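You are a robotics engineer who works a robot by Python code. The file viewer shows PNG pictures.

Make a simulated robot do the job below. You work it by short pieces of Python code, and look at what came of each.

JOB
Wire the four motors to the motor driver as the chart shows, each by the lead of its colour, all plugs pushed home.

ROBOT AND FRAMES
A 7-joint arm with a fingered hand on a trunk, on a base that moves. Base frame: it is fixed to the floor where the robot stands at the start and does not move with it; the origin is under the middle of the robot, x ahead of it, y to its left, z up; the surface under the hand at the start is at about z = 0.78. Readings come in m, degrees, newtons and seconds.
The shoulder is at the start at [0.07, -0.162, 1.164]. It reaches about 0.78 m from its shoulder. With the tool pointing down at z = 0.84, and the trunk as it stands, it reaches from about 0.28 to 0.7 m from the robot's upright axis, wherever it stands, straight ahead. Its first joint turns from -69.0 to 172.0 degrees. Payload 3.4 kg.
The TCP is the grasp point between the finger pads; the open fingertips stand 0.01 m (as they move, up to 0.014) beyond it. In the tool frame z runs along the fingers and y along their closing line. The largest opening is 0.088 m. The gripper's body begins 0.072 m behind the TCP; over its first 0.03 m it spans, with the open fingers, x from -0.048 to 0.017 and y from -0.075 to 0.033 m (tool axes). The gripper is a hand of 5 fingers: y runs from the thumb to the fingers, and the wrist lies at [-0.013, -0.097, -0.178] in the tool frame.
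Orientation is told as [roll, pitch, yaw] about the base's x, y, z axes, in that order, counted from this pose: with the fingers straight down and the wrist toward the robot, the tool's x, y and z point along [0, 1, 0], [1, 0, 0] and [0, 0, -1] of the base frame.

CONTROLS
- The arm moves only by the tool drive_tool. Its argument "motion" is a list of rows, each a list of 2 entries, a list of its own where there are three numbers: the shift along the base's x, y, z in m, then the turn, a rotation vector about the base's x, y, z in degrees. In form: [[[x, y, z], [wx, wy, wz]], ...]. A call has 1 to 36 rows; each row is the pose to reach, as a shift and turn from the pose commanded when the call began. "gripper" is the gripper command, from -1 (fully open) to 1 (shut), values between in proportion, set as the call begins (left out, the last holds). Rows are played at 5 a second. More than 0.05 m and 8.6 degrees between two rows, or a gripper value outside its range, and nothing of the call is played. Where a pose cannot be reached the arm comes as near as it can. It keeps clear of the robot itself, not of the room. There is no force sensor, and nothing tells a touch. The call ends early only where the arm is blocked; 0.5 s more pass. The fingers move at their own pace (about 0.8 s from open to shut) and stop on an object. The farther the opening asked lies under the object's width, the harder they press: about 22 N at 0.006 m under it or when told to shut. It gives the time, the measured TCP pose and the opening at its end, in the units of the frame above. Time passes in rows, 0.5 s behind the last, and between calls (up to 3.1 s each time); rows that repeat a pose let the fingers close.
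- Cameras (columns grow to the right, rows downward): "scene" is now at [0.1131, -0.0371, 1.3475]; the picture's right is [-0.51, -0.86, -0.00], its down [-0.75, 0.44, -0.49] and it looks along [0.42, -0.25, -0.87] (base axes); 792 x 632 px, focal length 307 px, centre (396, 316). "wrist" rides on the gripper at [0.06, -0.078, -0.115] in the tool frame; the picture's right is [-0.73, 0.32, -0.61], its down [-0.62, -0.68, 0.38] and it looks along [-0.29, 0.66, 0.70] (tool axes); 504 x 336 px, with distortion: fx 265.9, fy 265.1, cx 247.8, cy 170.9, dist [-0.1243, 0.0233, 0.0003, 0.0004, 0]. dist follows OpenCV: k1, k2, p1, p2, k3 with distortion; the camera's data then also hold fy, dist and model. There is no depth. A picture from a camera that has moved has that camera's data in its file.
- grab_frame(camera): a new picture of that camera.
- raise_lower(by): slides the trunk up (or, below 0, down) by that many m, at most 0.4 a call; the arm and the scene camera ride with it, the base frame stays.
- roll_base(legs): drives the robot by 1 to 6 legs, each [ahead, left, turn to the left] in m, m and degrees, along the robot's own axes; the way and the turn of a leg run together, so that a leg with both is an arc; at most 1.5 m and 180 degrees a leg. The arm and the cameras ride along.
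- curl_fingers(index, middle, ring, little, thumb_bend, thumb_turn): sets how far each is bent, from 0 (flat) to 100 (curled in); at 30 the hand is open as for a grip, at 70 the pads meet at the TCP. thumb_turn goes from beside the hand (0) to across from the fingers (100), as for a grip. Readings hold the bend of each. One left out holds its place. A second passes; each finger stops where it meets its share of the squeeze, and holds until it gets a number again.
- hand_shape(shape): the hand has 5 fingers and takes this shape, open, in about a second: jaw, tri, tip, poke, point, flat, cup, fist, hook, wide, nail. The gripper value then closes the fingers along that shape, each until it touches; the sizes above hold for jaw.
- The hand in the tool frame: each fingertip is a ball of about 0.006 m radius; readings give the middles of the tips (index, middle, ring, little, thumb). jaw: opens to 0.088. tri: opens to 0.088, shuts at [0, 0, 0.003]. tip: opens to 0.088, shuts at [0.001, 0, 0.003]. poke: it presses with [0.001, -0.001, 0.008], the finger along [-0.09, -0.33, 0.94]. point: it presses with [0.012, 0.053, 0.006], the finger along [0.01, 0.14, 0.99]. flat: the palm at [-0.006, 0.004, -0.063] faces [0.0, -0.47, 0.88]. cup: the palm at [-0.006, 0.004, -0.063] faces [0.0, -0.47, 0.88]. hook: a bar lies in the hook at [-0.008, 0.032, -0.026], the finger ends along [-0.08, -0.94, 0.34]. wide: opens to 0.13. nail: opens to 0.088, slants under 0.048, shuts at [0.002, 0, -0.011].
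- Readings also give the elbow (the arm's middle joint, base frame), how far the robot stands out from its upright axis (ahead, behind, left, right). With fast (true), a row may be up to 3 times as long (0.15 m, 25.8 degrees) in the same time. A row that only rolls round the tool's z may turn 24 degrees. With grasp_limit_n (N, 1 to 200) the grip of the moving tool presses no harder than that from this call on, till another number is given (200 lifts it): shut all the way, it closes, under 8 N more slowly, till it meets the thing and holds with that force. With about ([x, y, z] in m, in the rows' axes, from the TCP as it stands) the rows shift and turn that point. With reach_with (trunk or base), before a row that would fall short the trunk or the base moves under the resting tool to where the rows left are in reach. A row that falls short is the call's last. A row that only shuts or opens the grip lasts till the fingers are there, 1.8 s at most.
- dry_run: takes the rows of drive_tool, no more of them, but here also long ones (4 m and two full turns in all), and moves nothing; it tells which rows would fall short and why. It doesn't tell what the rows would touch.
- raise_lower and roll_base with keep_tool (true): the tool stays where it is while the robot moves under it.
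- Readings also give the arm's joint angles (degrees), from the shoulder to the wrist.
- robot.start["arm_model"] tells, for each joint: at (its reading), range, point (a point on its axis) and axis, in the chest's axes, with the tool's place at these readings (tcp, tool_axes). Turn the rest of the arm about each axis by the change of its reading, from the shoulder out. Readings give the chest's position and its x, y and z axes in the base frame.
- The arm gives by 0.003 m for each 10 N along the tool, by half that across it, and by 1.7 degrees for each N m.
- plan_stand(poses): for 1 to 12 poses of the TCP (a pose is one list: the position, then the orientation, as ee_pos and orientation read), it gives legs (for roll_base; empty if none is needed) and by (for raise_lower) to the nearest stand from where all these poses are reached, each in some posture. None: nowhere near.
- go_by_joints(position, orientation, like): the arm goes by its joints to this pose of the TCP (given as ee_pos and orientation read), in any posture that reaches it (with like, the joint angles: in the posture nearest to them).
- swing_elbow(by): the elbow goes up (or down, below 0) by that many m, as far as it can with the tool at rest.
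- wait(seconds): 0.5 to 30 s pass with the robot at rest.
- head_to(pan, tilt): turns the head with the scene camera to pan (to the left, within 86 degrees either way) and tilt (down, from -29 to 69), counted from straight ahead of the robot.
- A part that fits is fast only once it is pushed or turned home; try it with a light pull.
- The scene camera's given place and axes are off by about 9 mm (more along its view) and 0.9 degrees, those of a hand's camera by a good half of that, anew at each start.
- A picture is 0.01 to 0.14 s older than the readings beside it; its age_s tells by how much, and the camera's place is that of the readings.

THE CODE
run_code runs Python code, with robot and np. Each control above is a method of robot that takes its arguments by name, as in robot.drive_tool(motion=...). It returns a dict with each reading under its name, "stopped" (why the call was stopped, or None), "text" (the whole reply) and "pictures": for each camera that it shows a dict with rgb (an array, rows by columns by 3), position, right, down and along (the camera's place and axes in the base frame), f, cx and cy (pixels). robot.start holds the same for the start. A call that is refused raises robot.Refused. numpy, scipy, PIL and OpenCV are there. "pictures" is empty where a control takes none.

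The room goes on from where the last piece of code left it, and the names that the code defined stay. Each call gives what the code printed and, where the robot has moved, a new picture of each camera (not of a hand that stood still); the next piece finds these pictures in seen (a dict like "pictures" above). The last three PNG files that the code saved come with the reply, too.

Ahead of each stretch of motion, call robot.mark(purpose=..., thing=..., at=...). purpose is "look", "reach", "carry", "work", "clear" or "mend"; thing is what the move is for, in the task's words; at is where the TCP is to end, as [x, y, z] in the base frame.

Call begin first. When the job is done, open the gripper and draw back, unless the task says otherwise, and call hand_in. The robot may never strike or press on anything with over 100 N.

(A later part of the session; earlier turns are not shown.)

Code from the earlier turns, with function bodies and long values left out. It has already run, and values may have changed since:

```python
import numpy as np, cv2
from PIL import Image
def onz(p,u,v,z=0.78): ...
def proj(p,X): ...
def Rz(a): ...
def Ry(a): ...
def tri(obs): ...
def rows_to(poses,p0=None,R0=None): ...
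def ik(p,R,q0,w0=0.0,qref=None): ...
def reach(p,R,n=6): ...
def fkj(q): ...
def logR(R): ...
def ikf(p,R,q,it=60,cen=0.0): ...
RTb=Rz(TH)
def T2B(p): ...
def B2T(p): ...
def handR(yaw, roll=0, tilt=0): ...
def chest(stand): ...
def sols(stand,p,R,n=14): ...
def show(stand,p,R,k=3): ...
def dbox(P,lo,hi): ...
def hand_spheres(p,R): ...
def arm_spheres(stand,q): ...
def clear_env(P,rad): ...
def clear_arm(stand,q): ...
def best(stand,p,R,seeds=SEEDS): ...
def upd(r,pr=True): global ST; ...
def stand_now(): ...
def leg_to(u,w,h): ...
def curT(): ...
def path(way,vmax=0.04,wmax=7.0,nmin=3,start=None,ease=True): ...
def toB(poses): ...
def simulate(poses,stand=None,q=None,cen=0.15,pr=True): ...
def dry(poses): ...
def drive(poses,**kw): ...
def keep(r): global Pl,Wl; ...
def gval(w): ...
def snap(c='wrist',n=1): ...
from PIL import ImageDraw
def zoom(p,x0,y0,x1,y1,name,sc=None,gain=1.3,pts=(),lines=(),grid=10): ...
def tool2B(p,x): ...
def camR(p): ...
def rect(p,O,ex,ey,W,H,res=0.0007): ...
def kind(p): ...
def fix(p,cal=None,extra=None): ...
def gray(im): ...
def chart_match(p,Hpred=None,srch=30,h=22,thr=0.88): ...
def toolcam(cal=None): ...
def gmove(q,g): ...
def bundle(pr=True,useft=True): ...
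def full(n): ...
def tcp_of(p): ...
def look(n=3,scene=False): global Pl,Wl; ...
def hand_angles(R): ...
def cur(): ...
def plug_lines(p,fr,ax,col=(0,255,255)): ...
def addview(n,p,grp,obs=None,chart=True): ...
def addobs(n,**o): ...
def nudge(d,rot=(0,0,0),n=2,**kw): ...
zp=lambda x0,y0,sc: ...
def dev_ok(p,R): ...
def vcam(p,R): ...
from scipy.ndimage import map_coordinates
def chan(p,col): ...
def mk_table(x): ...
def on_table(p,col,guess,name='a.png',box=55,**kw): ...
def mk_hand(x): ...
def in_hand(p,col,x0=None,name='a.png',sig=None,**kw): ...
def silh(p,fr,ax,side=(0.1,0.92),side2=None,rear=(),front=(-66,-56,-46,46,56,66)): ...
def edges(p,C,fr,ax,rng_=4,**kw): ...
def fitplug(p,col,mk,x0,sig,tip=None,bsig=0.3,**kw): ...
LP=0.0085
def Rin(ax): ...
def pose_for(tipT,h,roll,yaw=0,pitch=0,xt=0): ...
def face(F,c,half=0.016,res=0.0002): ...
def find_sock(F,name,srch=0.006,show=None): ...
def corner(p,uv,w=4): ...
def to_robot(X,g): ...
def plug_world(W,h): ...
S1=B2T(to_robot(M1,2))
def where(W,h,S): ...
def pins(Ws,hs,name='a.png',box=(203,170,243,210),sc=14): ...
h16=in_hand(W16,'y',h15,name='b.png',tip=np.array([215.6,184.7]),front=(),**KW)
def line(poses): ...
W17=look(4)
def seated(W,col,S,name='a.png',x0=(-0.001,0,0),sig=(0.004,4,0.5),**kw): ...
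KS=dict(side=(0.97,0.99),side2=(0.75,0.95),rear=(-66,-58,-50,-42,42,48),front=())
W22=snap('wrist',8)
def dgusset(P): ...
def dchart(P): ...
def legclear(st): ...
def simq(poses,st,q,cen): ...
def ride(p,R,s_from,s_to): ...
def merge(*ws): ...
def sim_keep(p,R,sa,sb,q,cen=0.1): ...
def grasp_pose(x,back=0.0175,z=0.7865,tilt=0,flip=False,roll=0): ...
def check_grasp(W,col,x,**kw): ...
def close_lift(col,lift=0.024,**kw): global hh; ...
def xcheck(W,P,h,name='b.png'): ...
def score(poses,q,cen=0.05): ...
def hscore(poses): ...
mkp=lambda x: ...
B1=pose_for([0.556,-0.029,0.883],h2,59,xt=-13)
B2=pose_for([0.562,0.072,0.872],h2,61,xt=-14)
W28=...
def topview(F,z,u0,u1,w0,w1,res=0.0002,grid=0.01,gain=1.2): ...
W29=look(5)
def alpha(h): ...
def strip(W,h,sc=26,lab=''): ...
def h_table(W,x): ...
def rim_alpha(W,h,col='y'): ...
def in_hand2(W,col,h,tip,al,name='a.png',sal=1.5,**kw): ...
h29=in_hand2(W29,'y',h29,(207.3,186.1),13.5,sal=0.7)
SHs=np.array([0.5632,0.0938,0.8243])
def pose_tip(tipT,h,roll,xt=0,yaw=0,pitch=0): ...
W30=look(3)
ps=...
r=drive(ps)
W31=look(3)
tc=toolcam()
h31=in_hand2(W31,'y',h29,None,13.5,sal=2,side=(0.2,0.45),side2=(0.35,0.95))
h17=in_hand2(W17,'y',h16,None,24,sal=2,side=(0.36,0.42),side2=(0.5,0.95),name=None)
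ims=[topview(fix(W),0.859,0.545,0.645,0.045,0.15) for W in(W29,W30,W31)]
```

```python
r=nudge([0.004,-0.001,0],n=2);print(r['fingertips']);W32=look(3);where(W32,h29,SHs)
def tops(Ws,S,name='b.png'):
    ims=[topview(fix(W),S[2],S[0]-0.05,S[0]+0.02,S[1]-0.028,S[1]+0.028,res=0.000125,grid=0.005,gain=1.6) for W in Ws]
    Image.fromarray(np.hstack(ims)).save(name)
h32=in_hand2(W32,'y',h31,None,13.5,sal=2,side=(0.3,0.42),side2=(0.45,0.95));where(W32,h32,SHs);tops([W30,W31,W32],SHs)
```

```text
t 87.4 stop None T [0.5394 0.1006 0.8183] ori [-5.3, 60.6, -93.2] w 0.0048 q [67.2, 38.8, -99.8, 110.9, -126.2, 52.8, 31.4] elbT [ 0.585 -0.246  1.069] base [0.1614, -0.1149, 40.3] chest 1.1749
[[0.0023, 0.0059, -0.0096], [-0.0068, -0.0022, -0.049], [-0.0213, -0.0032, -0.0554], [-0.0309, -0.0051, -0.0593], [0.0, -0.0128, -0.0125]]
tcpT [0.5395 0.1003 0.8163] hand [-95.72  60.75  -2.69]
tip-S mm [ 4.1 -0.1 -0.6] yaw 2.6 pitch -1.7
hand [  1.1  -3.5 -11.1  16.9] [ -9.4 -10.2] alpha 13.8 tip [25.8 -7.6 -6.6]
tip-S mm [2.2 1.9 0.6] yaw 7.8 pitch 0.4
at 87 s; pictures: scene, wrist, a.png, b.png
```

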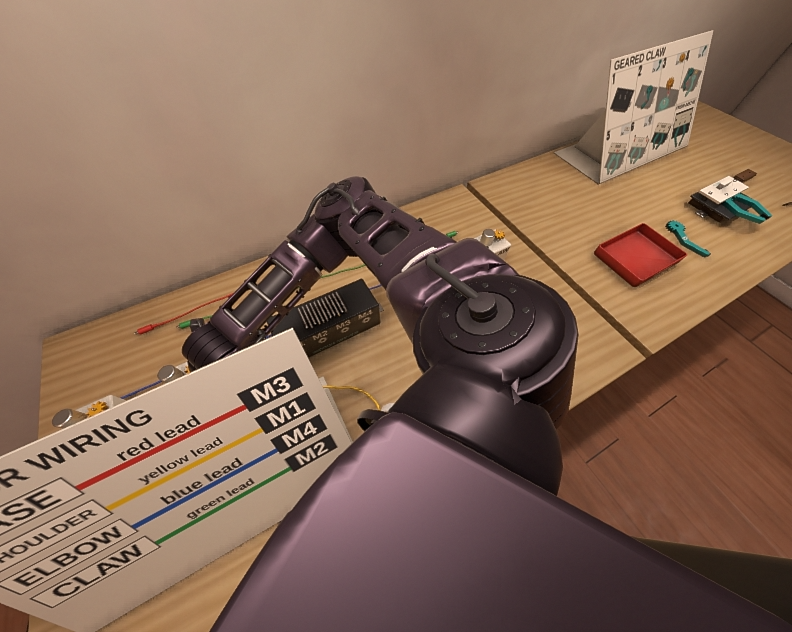

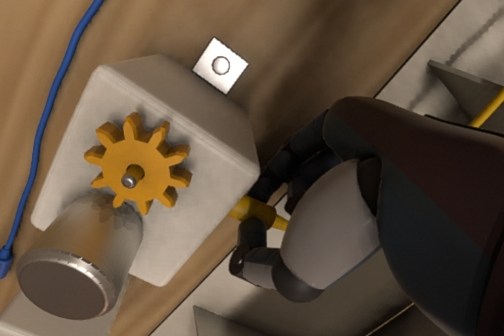

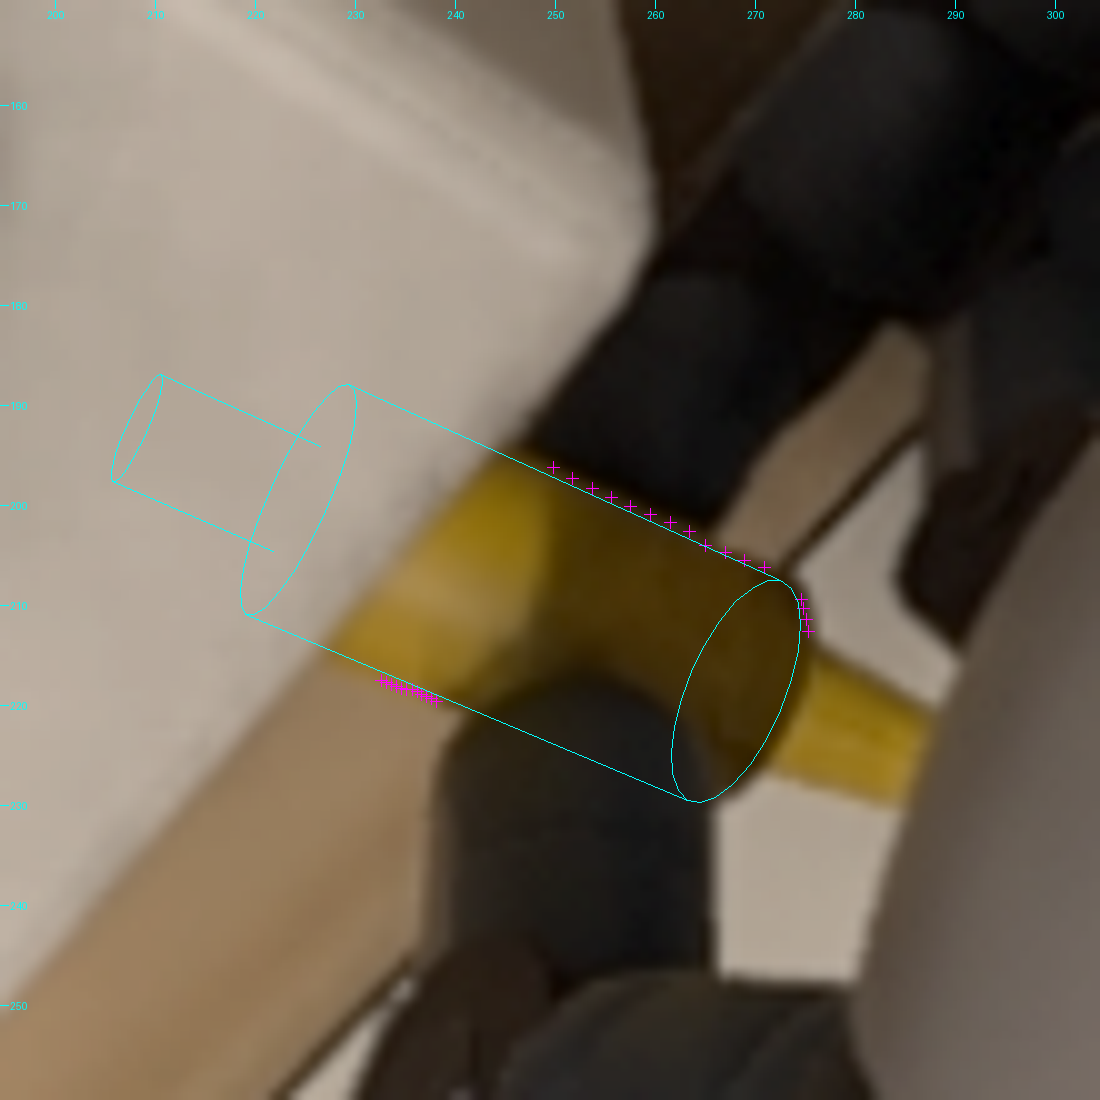

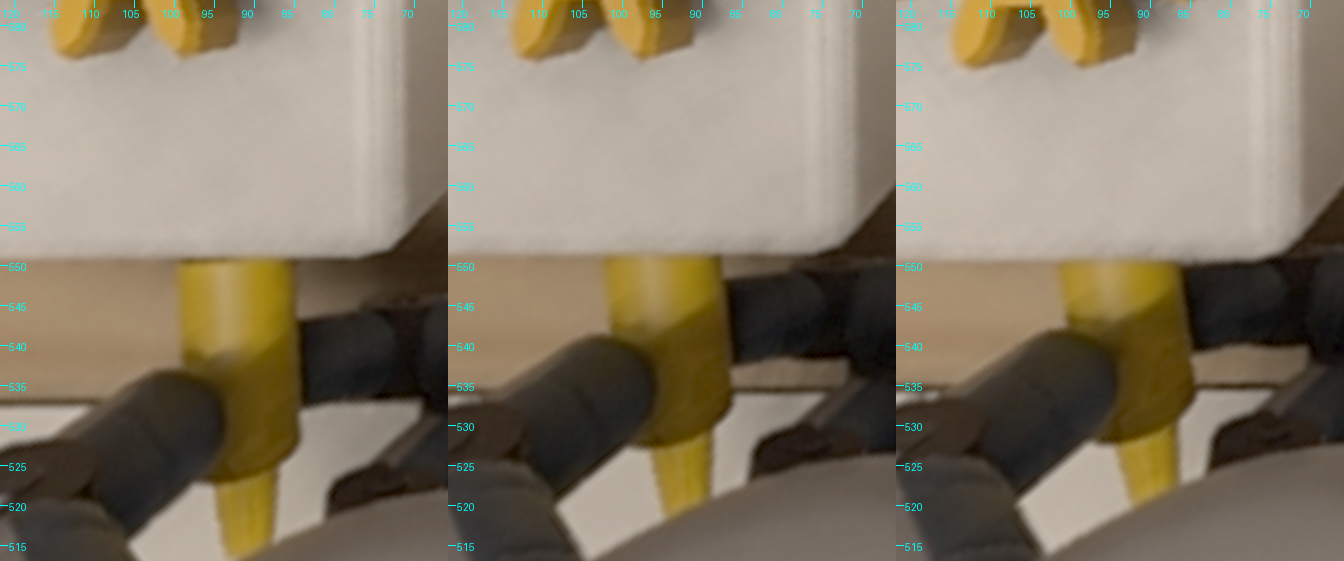

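```python
def seq(ds,**kw):
    rows=[[list(map(float,T2B(np.array(d[:3])/1000))),list(map(float,T2B(d[3:6]))) if len(d)>3 else [0,0,0]] for d in ds]
    return upd(robot.drive_tool(motion=rows,**kw))
r=seq([(-2,1.5,0),(-2.5,3.4,-0.2),(-1,3.6,-0.2),(1,3.6,-0.2),(2.5,3.6,-0.2)]);print(r['fingertips']);W33=look(3);where(W33,h29,SHs)
h33=in_hand2(W33,'y',h31,None,13.5,sal=2,side=(0.32,0.42),side2=(0.5,0.95));where(W33,h33,SHs);tops([W31,W32,W33],SHs)
```

```text
t 88.6 stop None T [0.5417 0.1041 0.8169] ori [-5.4, 60.5, -93.2] w 0.0052 q [67.2, 38.3, -99.6, 110.0, -125.6, 52.7, 31.0] elbT [ 0.587 -0.245  1.071] base [0.1615, -0.1149, 40.3] chest 1.1749
[[0.0023, 0.0059, -0.0096], [-0.0068, -0.0022, -0.049], [-0.0213, -0.0032, -0.0554], [-0.0309, -0.0051, -0.0593], [0.0, -0.0128, -0.0125]]
tcpT [0.541  0.1024 0.8167] hand [-95.93  60.67  -2.75]
tip-S mm [ 5.7  1.9 -0.3] yaw 2.4 pitch -1.8
hand [  1.1  -3.  -11.4  16.8] [-5.9 -8.3] alpha 13.8 tip [26.  -5.6 -7.7]
tip-S mm [ 3.7  1.9 -0.2] yaw 4.1 pitch -1.7
at 89 s; pictures: scene, wrist, a.png, b.png
```

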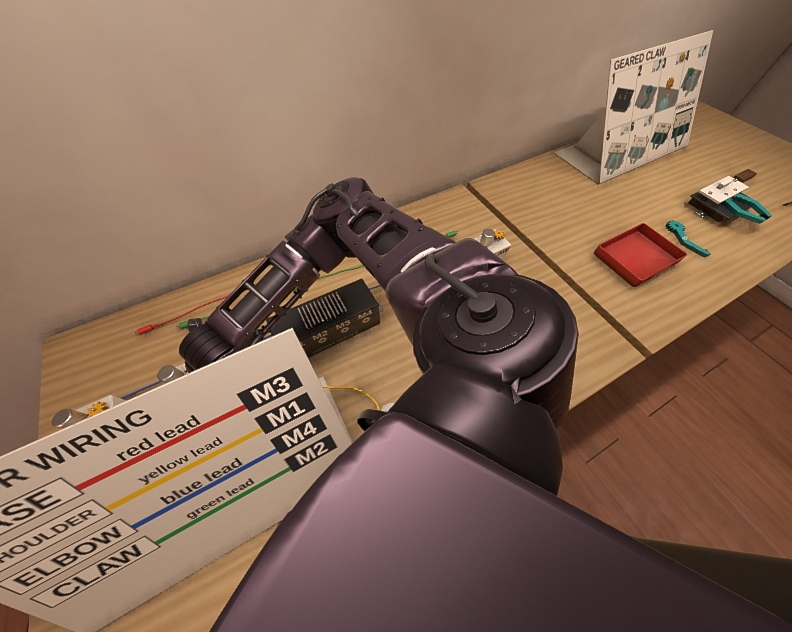

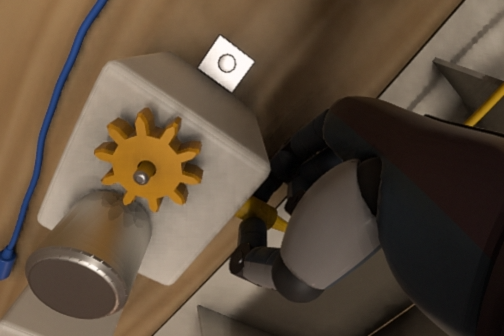

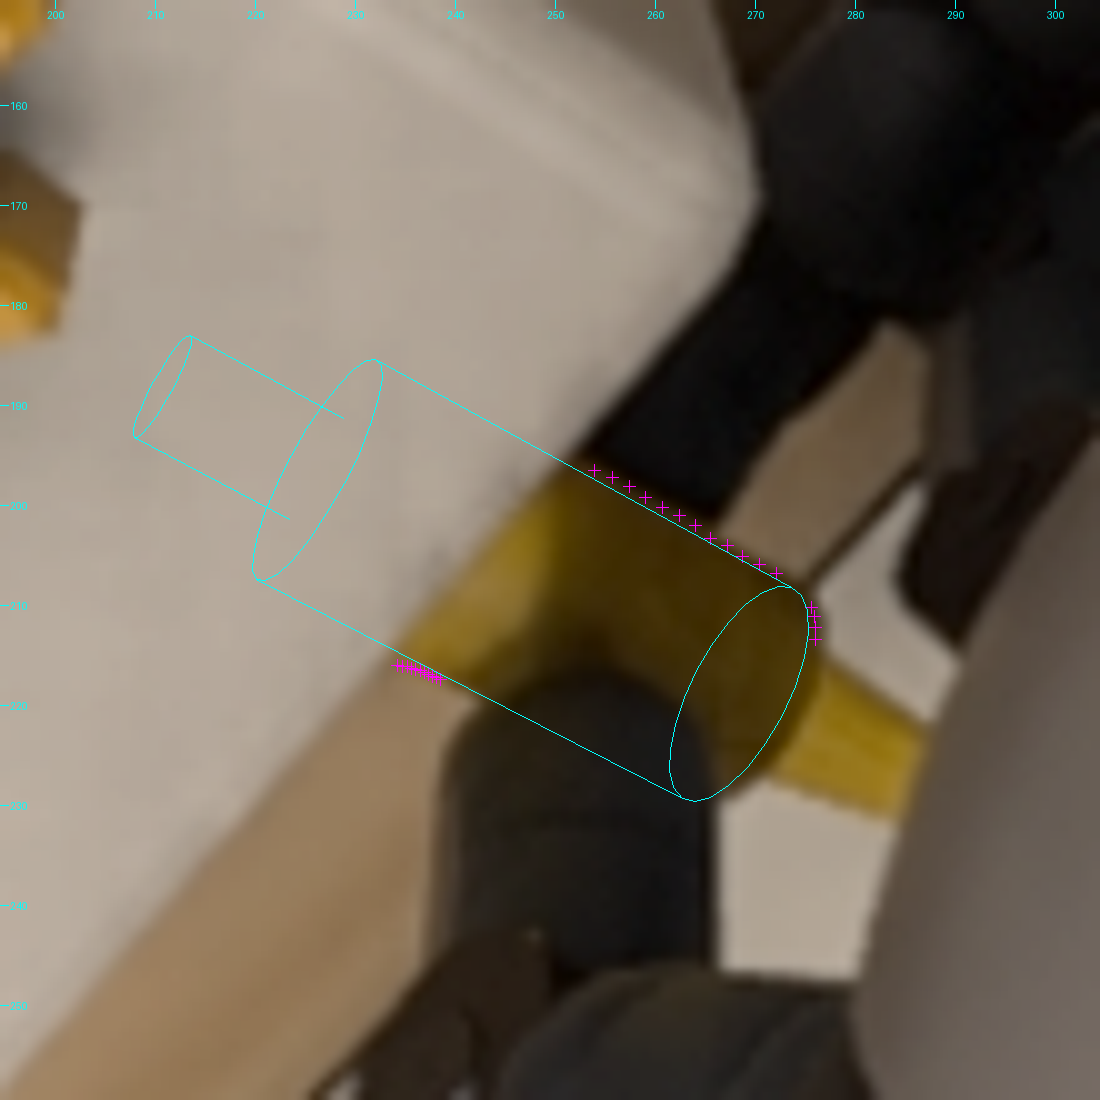

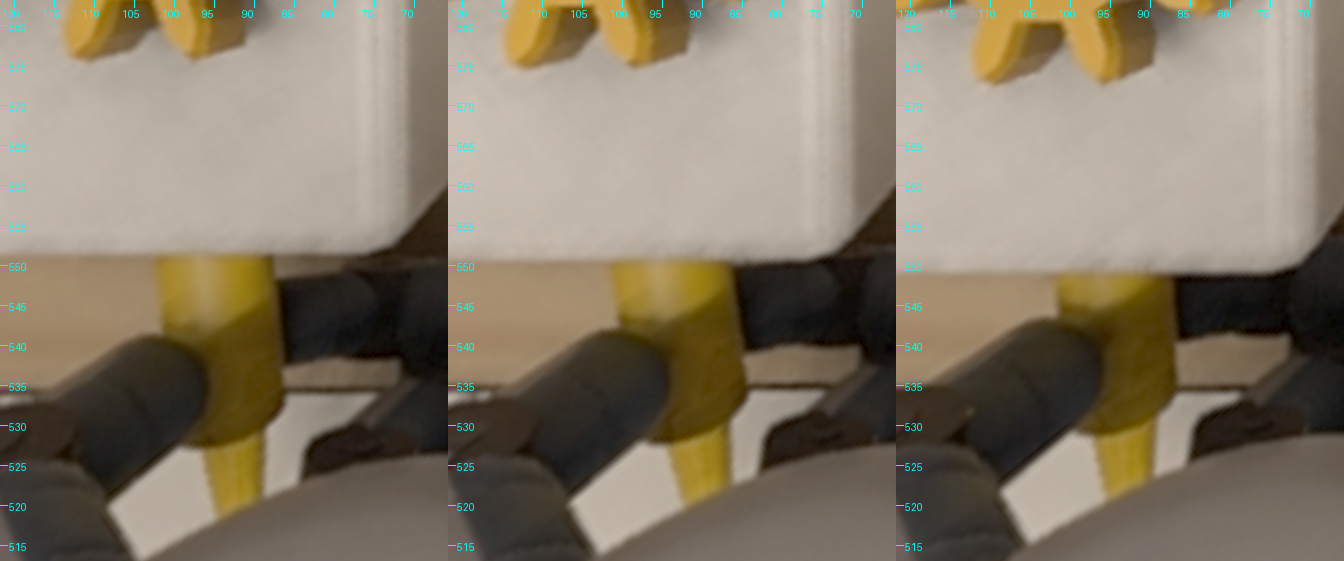

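```python
SHs=np.array([0.5632,0.0952,0.8243])
r=seq([(1.5,0.8,-0.2),(3.5,1.1,-0.3),(5.5,1.1,-0.3)]);print(r['fingertips']);W34=look(3);where(W34,h29,SHs)
KS2=dict(side=(0.97,0.99),side2=(0.7,0.95),rear=(-66,-58,-50,-42,42,48),front=())
seated(W33,'y',SHs,name=None,x0=(-0.004,0,0),**KS2);seated(W34,'y',SHs,**KS2);tops([W32,W33,W34],SHs)
```

```text
t 89.5 stop None T [0.5472 0.1064 0.8171] ori [-5.4, 60.5, -93.3] w 0.0053 q [67.3, 38.2, -99.5, 108.8, -124.7, 52.2, 29.8] elbT [ 0.589 -0.242  1.07 ] base [0.1615, -0.1149, 40.3] chest 1.1741
[[0.0023, 0.0059, -0.0096], [-0.0068, -0.0022, -0.049], [-0.0213, -0.0032, -0.0554], [-0.0309, -0.0051, -0.0593], [-0.0008, -0.0132, -0.0116]]
tcpT [0.5468 0.1053 0.8152] hand [-95.83  60.75  -2.61]
tip-S mm [11.5  3.4 -1.7] yaw 2.5 pitch -1.6
edge bias -0.82 gap mm 5.7 yaw 4.6 pitch 0.1 rms 0.45
edge bias -0.93 gap mm 0.3 yaw 0.1 pitch 0.0 rms 0.21
at 90 s; pictures: scene, wrist, a.png, b.png
```

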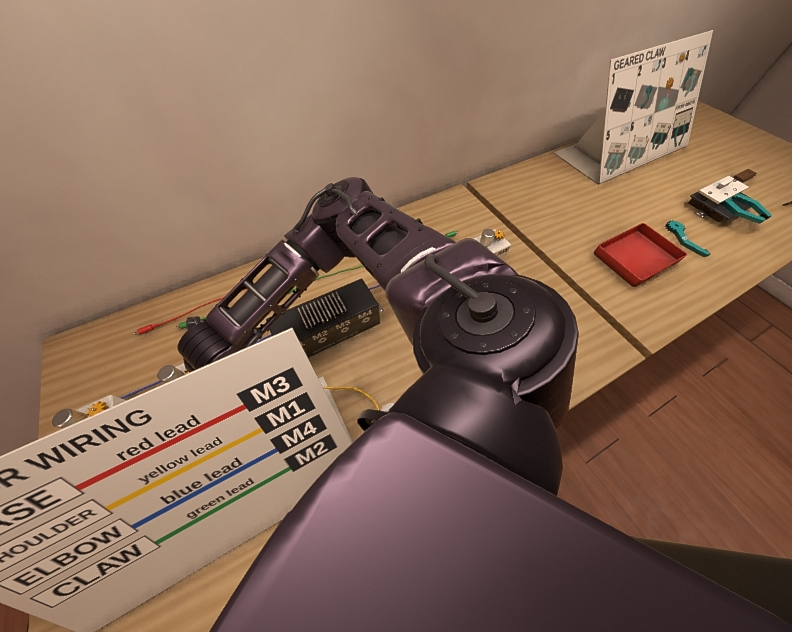

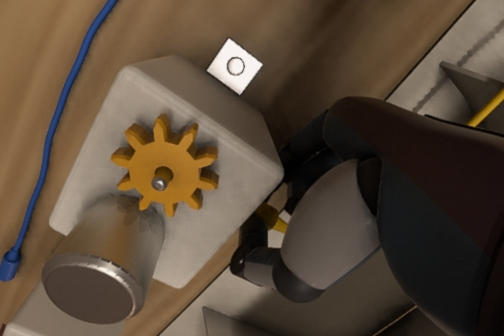

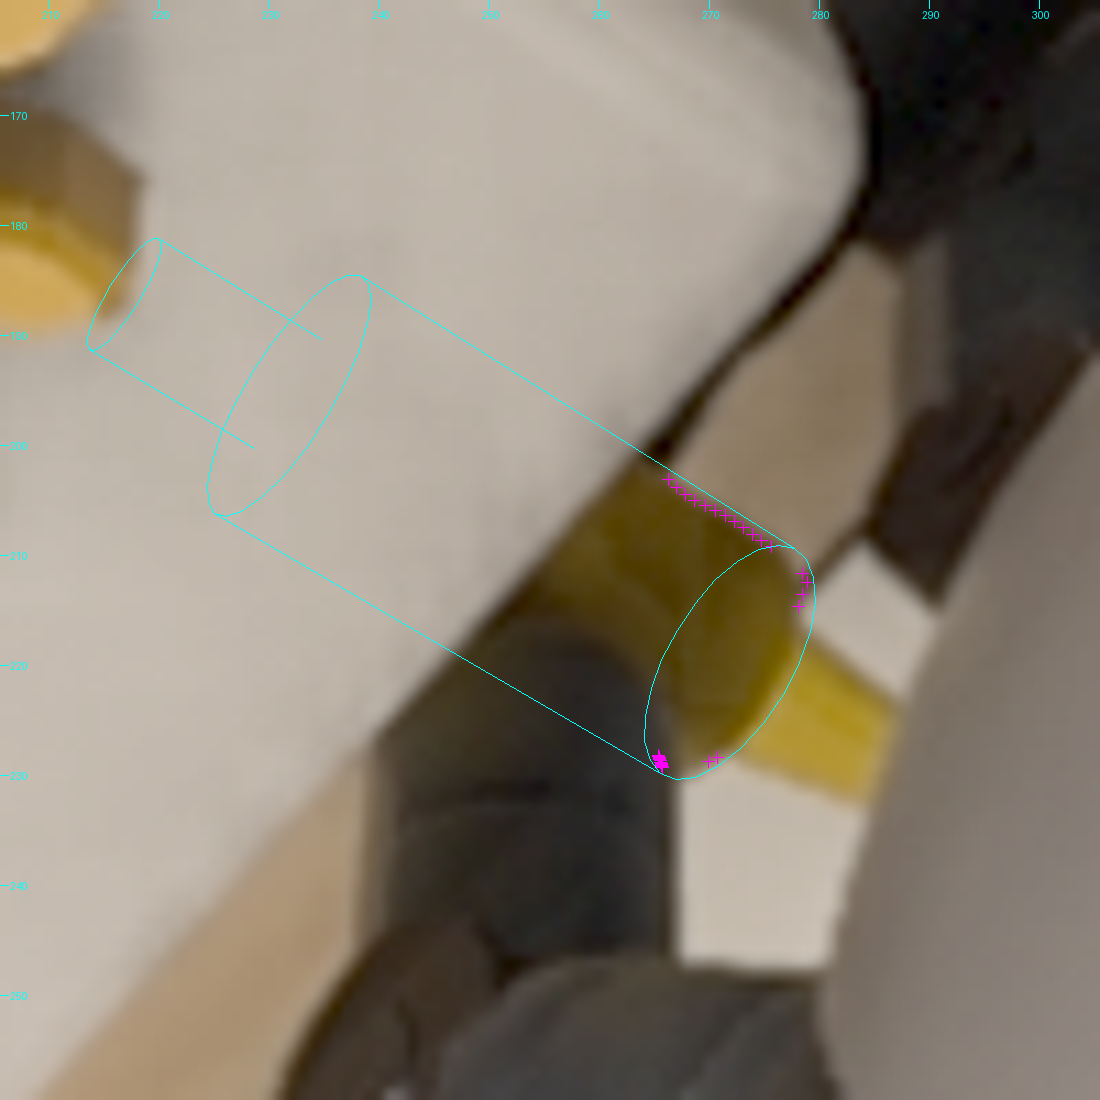

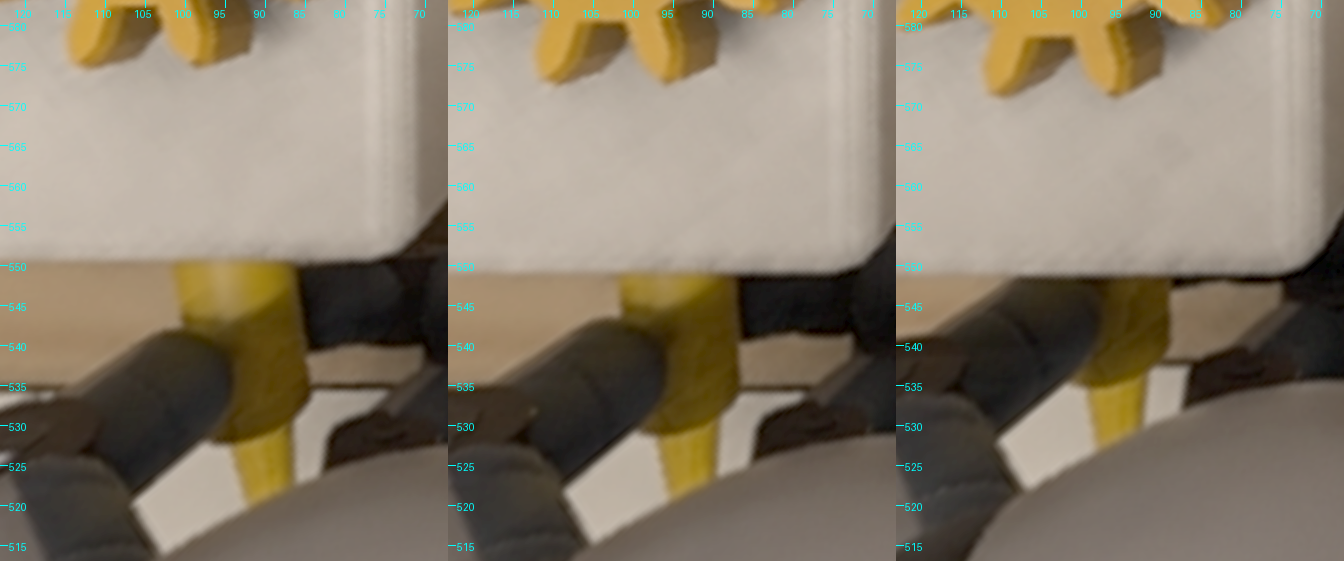

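```python
r=seq([(1.5,0,0),(3,0,0)]);print(r['fingertips']);W35=look(3);where(W35,h29,SHs)
seated(W35,'y',SHs,**KS2);tops([W33,W34,W35],SHs)
```

```text
t 90.2 stop None T [0.5487 0.1051 0.8167] ori [-5.5, 60.5, -93.3] w 0.0053 q [67.5, 38.3, -99.4, 108.5, -124.3, 51.9, 29.2] elbT [ 0.587 -0.242  1.07 ] base [0.1614, -0.1149, 40.3] chest 1.1741
[[0.0023, 0.0059, -0.0096], [-0.0068, -0.0022, -0.049], [-0.0213, -0.0032, -0.0554], [-0.0309, -0.0051, -0.0593], [-0.0008, -0.0132, -0.0116]]
tcpT [0.5475 0.1041 0.8162] hand [-95.83  60.86  -2.72]
tip-S mm [12.1  2.2 -0.8] yaw 2.5 pitch -1.7
edge bias -0.42 gap mm 1.7 yaw 1.5 pitch 0.0 rms 0.17
at 90 s; pictures: scene, wrist, a.png, b.png
```

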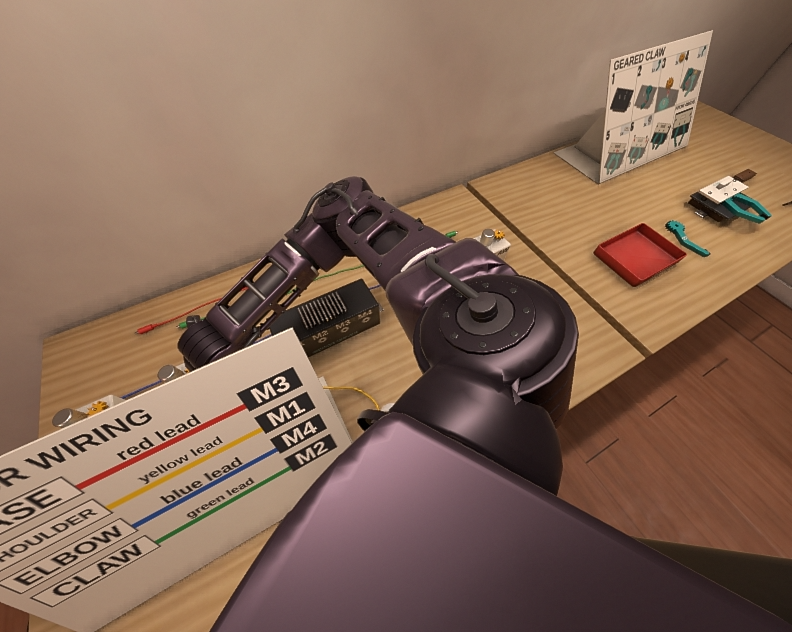

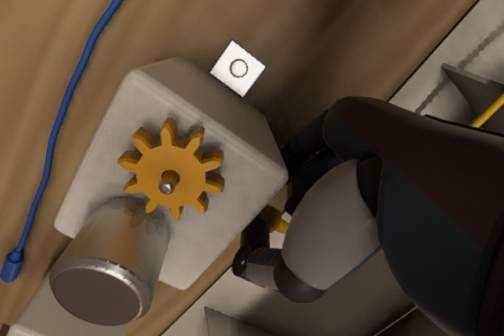

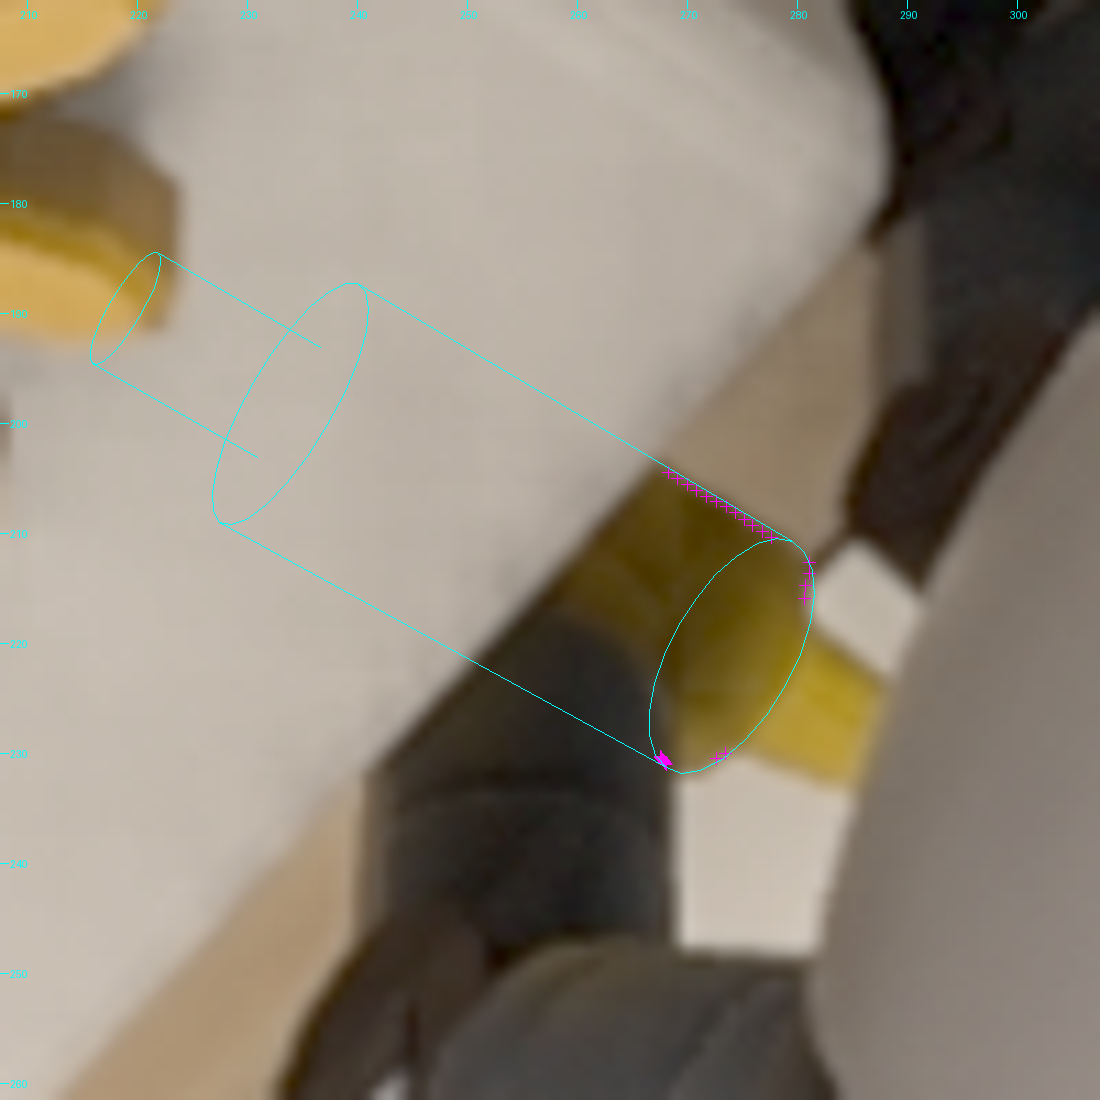

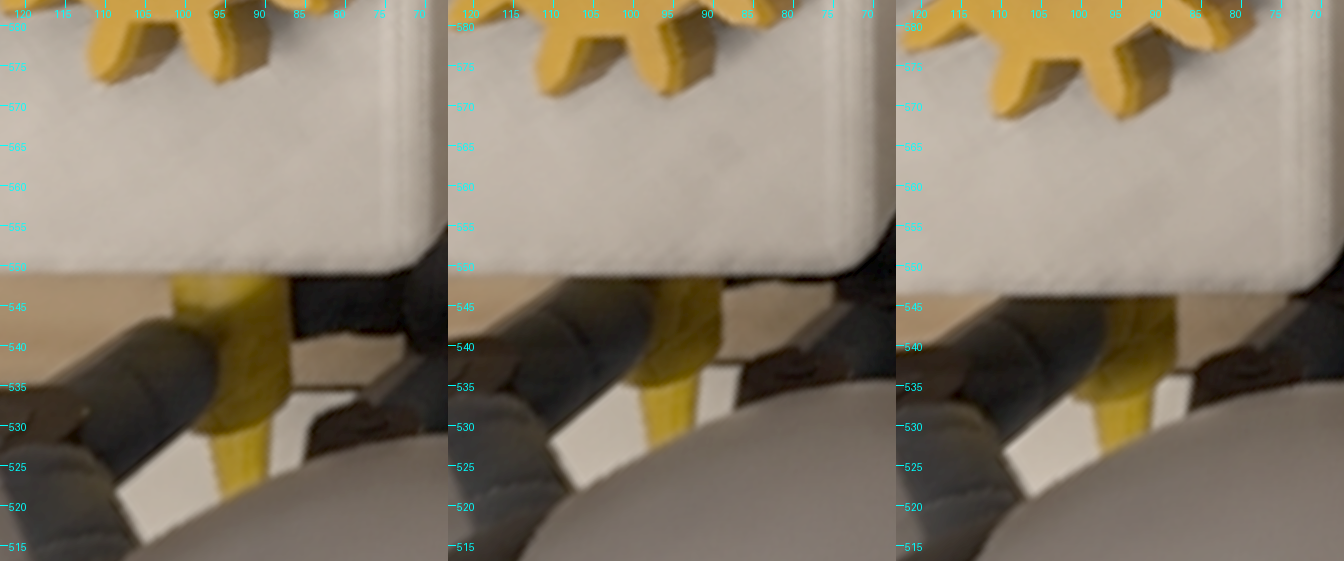

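```python
def edge_u(W,z,ws,u0=0.5635,sgn=1):
    F=fix(W);C=W['rgb'].astype(float)[...,2];us=np.arange(u0-0.005,u0+0.005,0.0001);o=[]
    for w in ws:
        uv=proj(F,np.c_[us,0*us+w,0*us+z]@RTb.T);pr=map_coordinates(C,[uv[:,1],uv[:,0]],order=3);g=sgn*np.gradient(pr);i=g.argmax();k=np.clip(g-0.4*g[i],0,None)*(np.abs(us-us[i])<0.001);o.append((k*us).sum()/k.sum())
    return np.median(o)
for n,W in dict(W28=W28,W29=W29,W30=W30,W31=W31,W32=W32,W33=W33,W34=W34,W35=W35).items():print(n,round(edge_u(W,0.8578,np.linspace(0.10,0.12,7))*1000,2))
F=fix(W35)
for uv in[(12,266),(22,245),(43,190),(58,110),(120,0)]:print(B2T(onz(F,*uv,0.785)))
zoom(W35,0,220,70,300,'a.png',gain=1.5)
```

```text
W28 563.99
W29 563.06
W30 563.24
W31 564.21
W32 564.33
W33 563.66
W34 565.42
W35 563.82
[0.6548 0.2786 0.785 ]
[0.6531 0.2479 0.785 ]
[0.6532 0.1862 0.785 ]
[0.6631 0.1272 0.785 ]
[0.659  0.0566 0.785 ]
at 90 s; pictures: a.png
```

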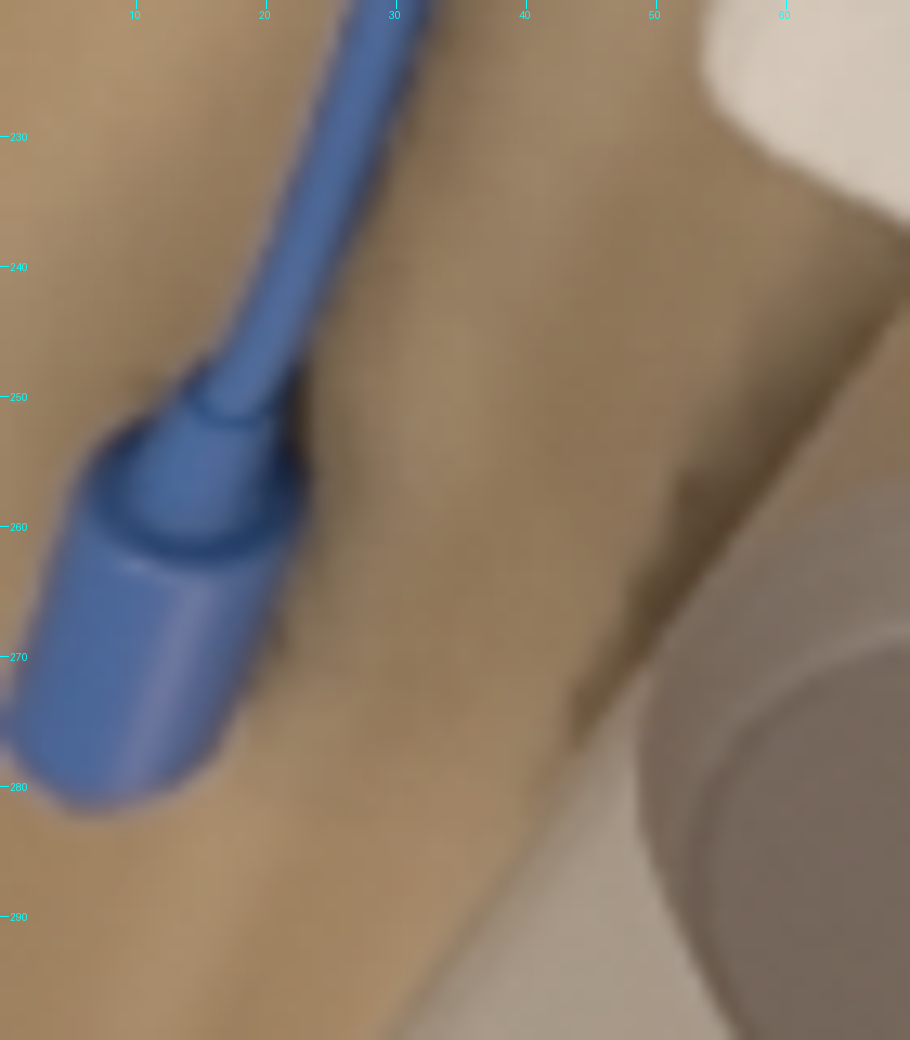

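```python
r=seq([(0,0,0),(0,0,0),(2,0,0),(3.5,0,0)],gripper=1.0,grasp_limit_n=18);print(r['fingertips']);W36=look(4);where(W36,h29,SHs)
for W in(W34,W35,W36):
    x=seated(W,'y',SHs,bsig=0.01,**KS2);print('  corrected gap %.2f'%(-x[0]*1000+(edge_u(W,0.8578,np.linspace(0.10,0.12,7))-SHs[0])*1000))
```

```text
t 91.3 stop None T [0.5495 0.1056 0.8164] ori [-5.7, 60.6, -93.3] w 0.0035 q [67.5, 38.4, -99.4, 108.1, -123.6, 51.6, 28.4] elbT [ 0.587 -0.242  1.07 ] base [0.1615, -0.1149, 40.3] chest 1.1735
[[0.0034, 0.0061, -0.0094], [-0.0068, -0.0022, -0.049], [-0.0213, -0.0032, -0.0554], [-0.0309, -0.0051, -0.0593], [-0.0013, -0.0131, -0.0116]]
tcpT [0.5493 0.1043 0.8158] hand [-95.64  60.8   -2.86]
tip-S mm [14.   2.5 -1.3] yaw 2.7 pitch -1.9
edge bias 0.40 gap mm 45.9 yaw -23.7 pitch 40.8 rms 0.17
  corrected gap 48.15
edge bias 0.40 gap mm 25.4 yaw -16.4 pitch 32.4 rms 0.50
  corrected gap 26.04
edge bias 0.40 gap mm 0.2 yaw -0.1 pitch 1.3 rms 0.85
  corrected gap -3.85
at 91 s; pictures: scene, wrist, a.png
```

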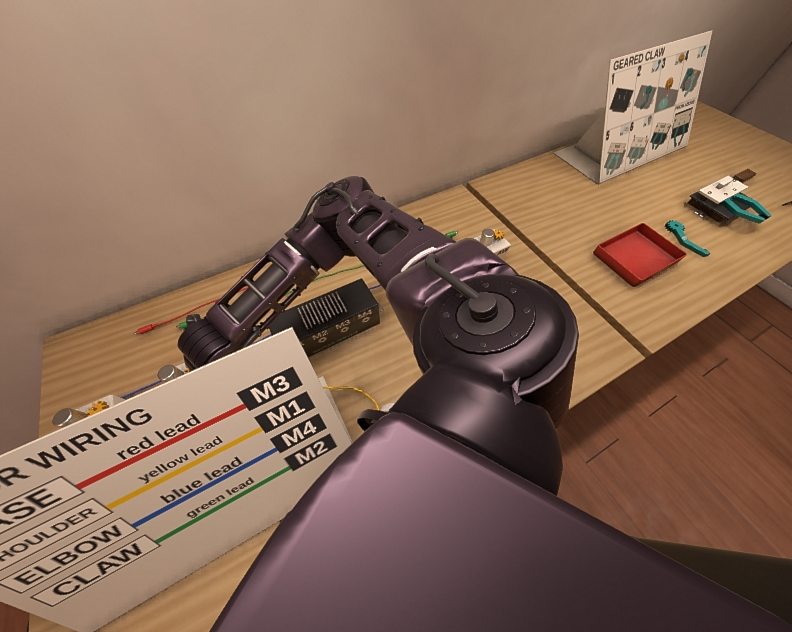

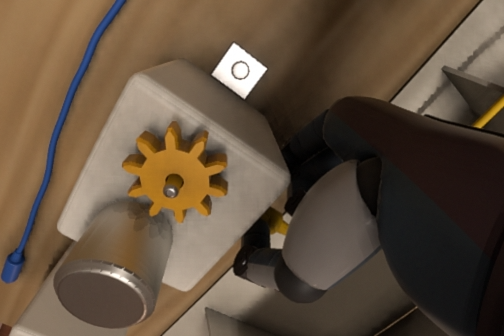

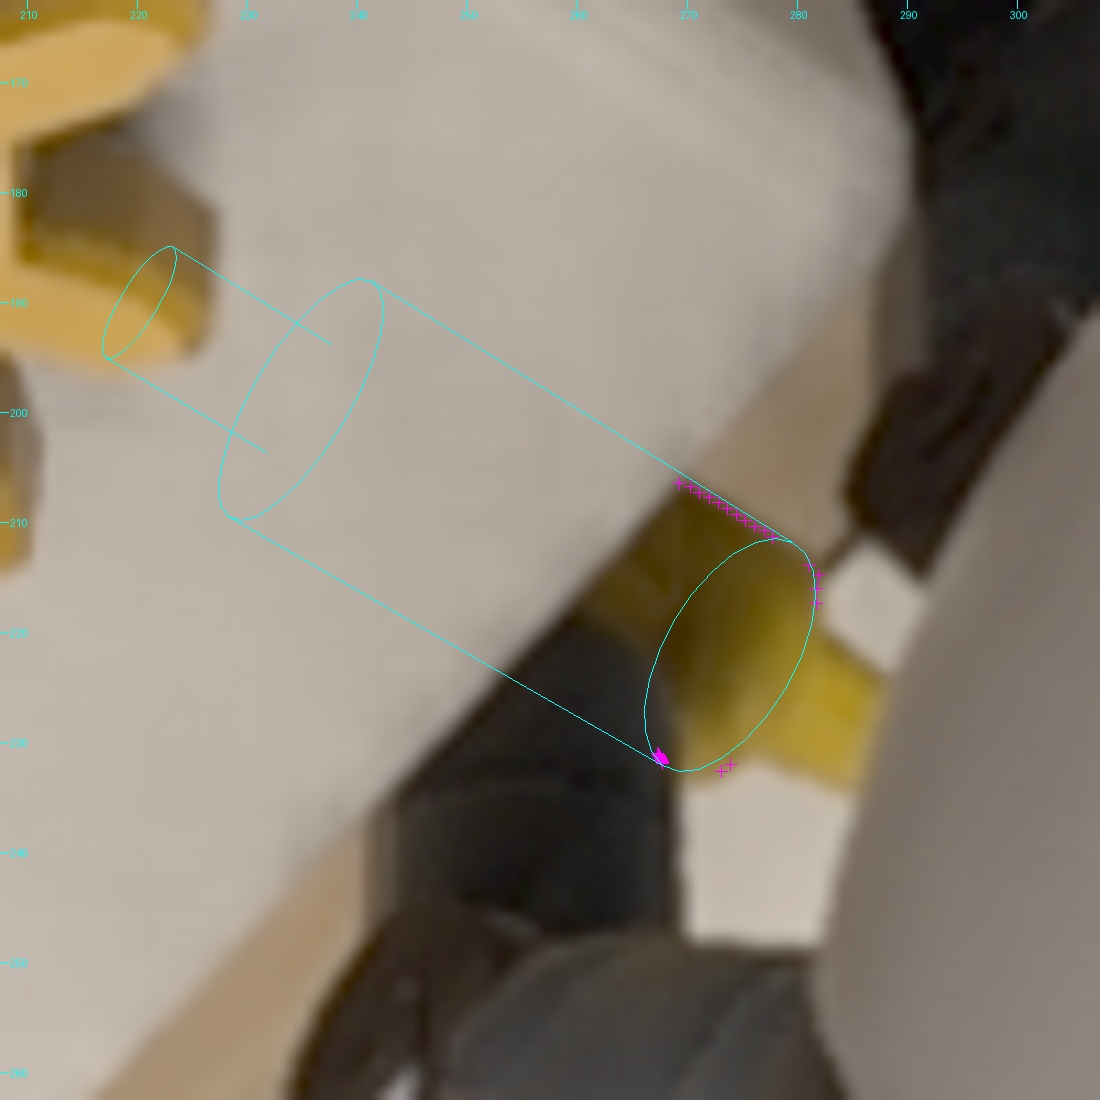

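```python
p0,R0=curT()
OUT=(np.array([0.515,-0.125,0.885]),handR(-92,72,4))
v=vcam(*OUT);print(v['position'],proj(v,SHs),proj(v,S1))
robot.mark(purpose="clear",thing="yellow plug in SHOULDER",at=list(map(float,T2B(OUT[0]))))
p1=p0+[-0.005,0,0]
way=[(p1-0.02*R0[:,2]+[-0.002,0,0],R0),(np.array([0.535,0.06,0.862]),B2[1]),(np.array(B1[0])+[0,0,0.003],B1[1]),OUT]
ps=[(p1,R0)]*2+path(way,vmax=0.028,start=(p1,R0));q,e,m,w=simulate(ps,cen=0.03);t=dry(ps)
if 'short' not in t.split('\n')[0] and min(w['a_chart'],w['h_chart'])>0.012:
    r=drive(ps,gripper=gval(0.026));W37=look(6,True)
    c=proj(fix(W37),T2B(SHs));zoom(W37,c[0]-25,c[1]-30,c[0]+45,c[1]+30,'a.png',gain=1.3,grid=5)
```

```text
[ 0.5604 -0.2107  0.9913] [105.6866 259.5266] [178.2309 149.0213]
sim n 14 err 0.0000 marg 1 {'a_chart': 0.024, 'a_table': 0.158, 'a_wall': 0.258, 'a_dev': 0.079, 'a_self': 0.078, 'h_chart': 0.02, 'h_table': 0.013, 'h_wall': 0.263, 'h_dev': 0.008} q [  51.   92.  -95.  143. -137.   30.   15.]
dry: every row is in reach
t 94.5 stop None T [ 0.5251 -0.1236  0.8864] ori [5.6, 72.2, -83.7] w 0.0263 q [63.2, 92.5, -106.2, 142.2, -137.2, 30.0, 15.1] elbT [ 0.471 -0.485  1.158] base [0.1615, -0.1149, 40.3] chest 1.1731
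tcpT [ 0.5243 -0.1229  0.8846] hand [-96.31  72.41   1.58]
at 95 s; pictures: scene, wrist, a.png
```

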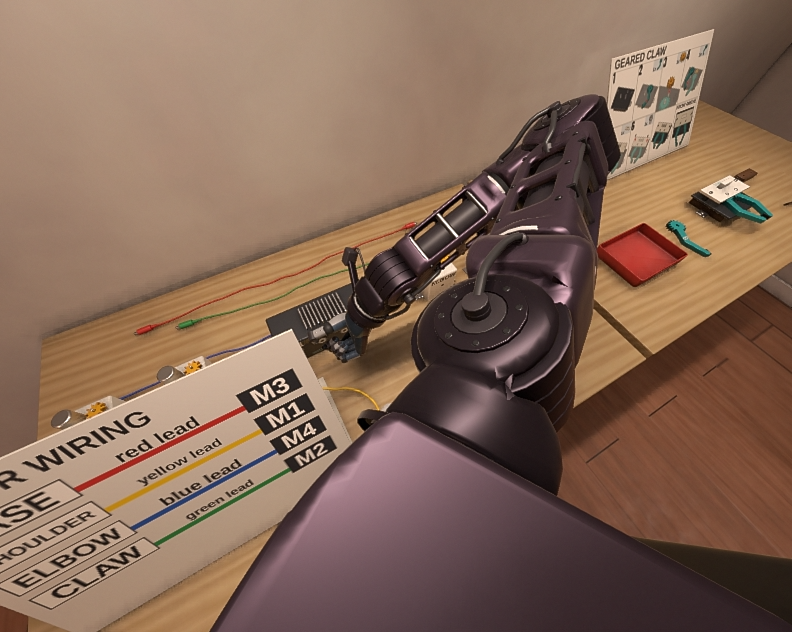

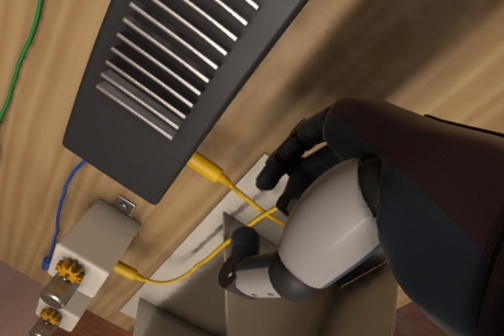

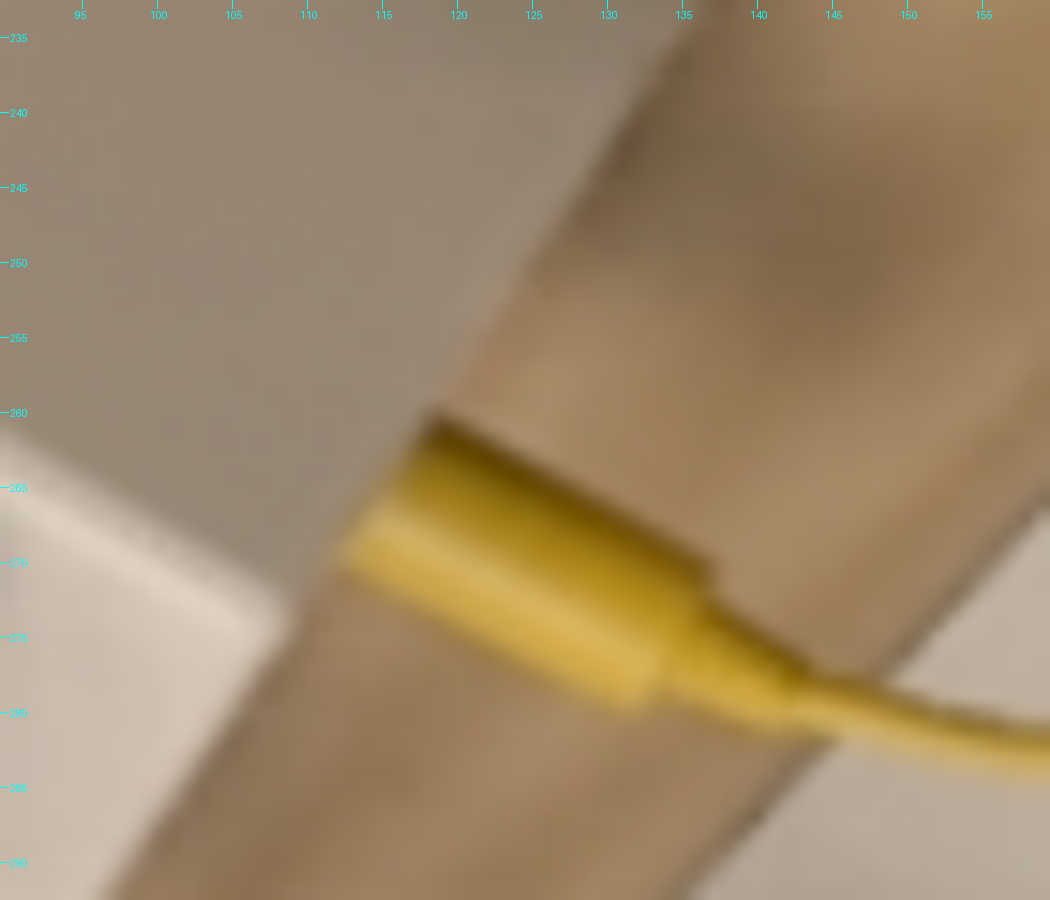

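```python
def stick_out(W,col,S,name='a.png',half=0.012):
    F=fix(W);S=np.array(S);v=B2T(F['position'])-S;v[0]=0;v/=np.linalg.norm(v);n=np.cross([1,0,0],v);res=0.00005
    s_,t_=np.meshgrid(np.arange(0.008,-0.042,-res),np.arange(-half,half,res));uv=proj(F,(S+s_[...,None]*np.array([1.,0,0])+t_[...,None]*n)@RTb.T).astype(np.float32)
    im=cv2.remap(W['rgb'],uv[...,0],uv[...,1],cv2.INTER_CUBIC);I=Image.fromarray((255*(im/255.)**(1/1.4)).astype(np.uint8));D=ImageDraw.Draw(I)
    for k in range(-6,42,2):
        x=(0.008+k/1000)/res;D.line([x,0,x,10],fill=(0,255,255));D.text((x-5,11),str(k),fill=(0,255,255))
    D.text((5,30),'cam u-S %.1f dist %.0f'%((B2T(F['position'])[0]-S[0])*1000,np.linalg.norm(B2T(F['position'])-S)*1000),fill=(255,255,255));return np.array(I)
Image.fromarray(np.vstack([stick_out(W37,'y',SHs),stick_out(W37,'y',S1),stick_out(W22,'y',S1)])).save('a.png')
```

```text
at 95 s; pictures: a.png
```

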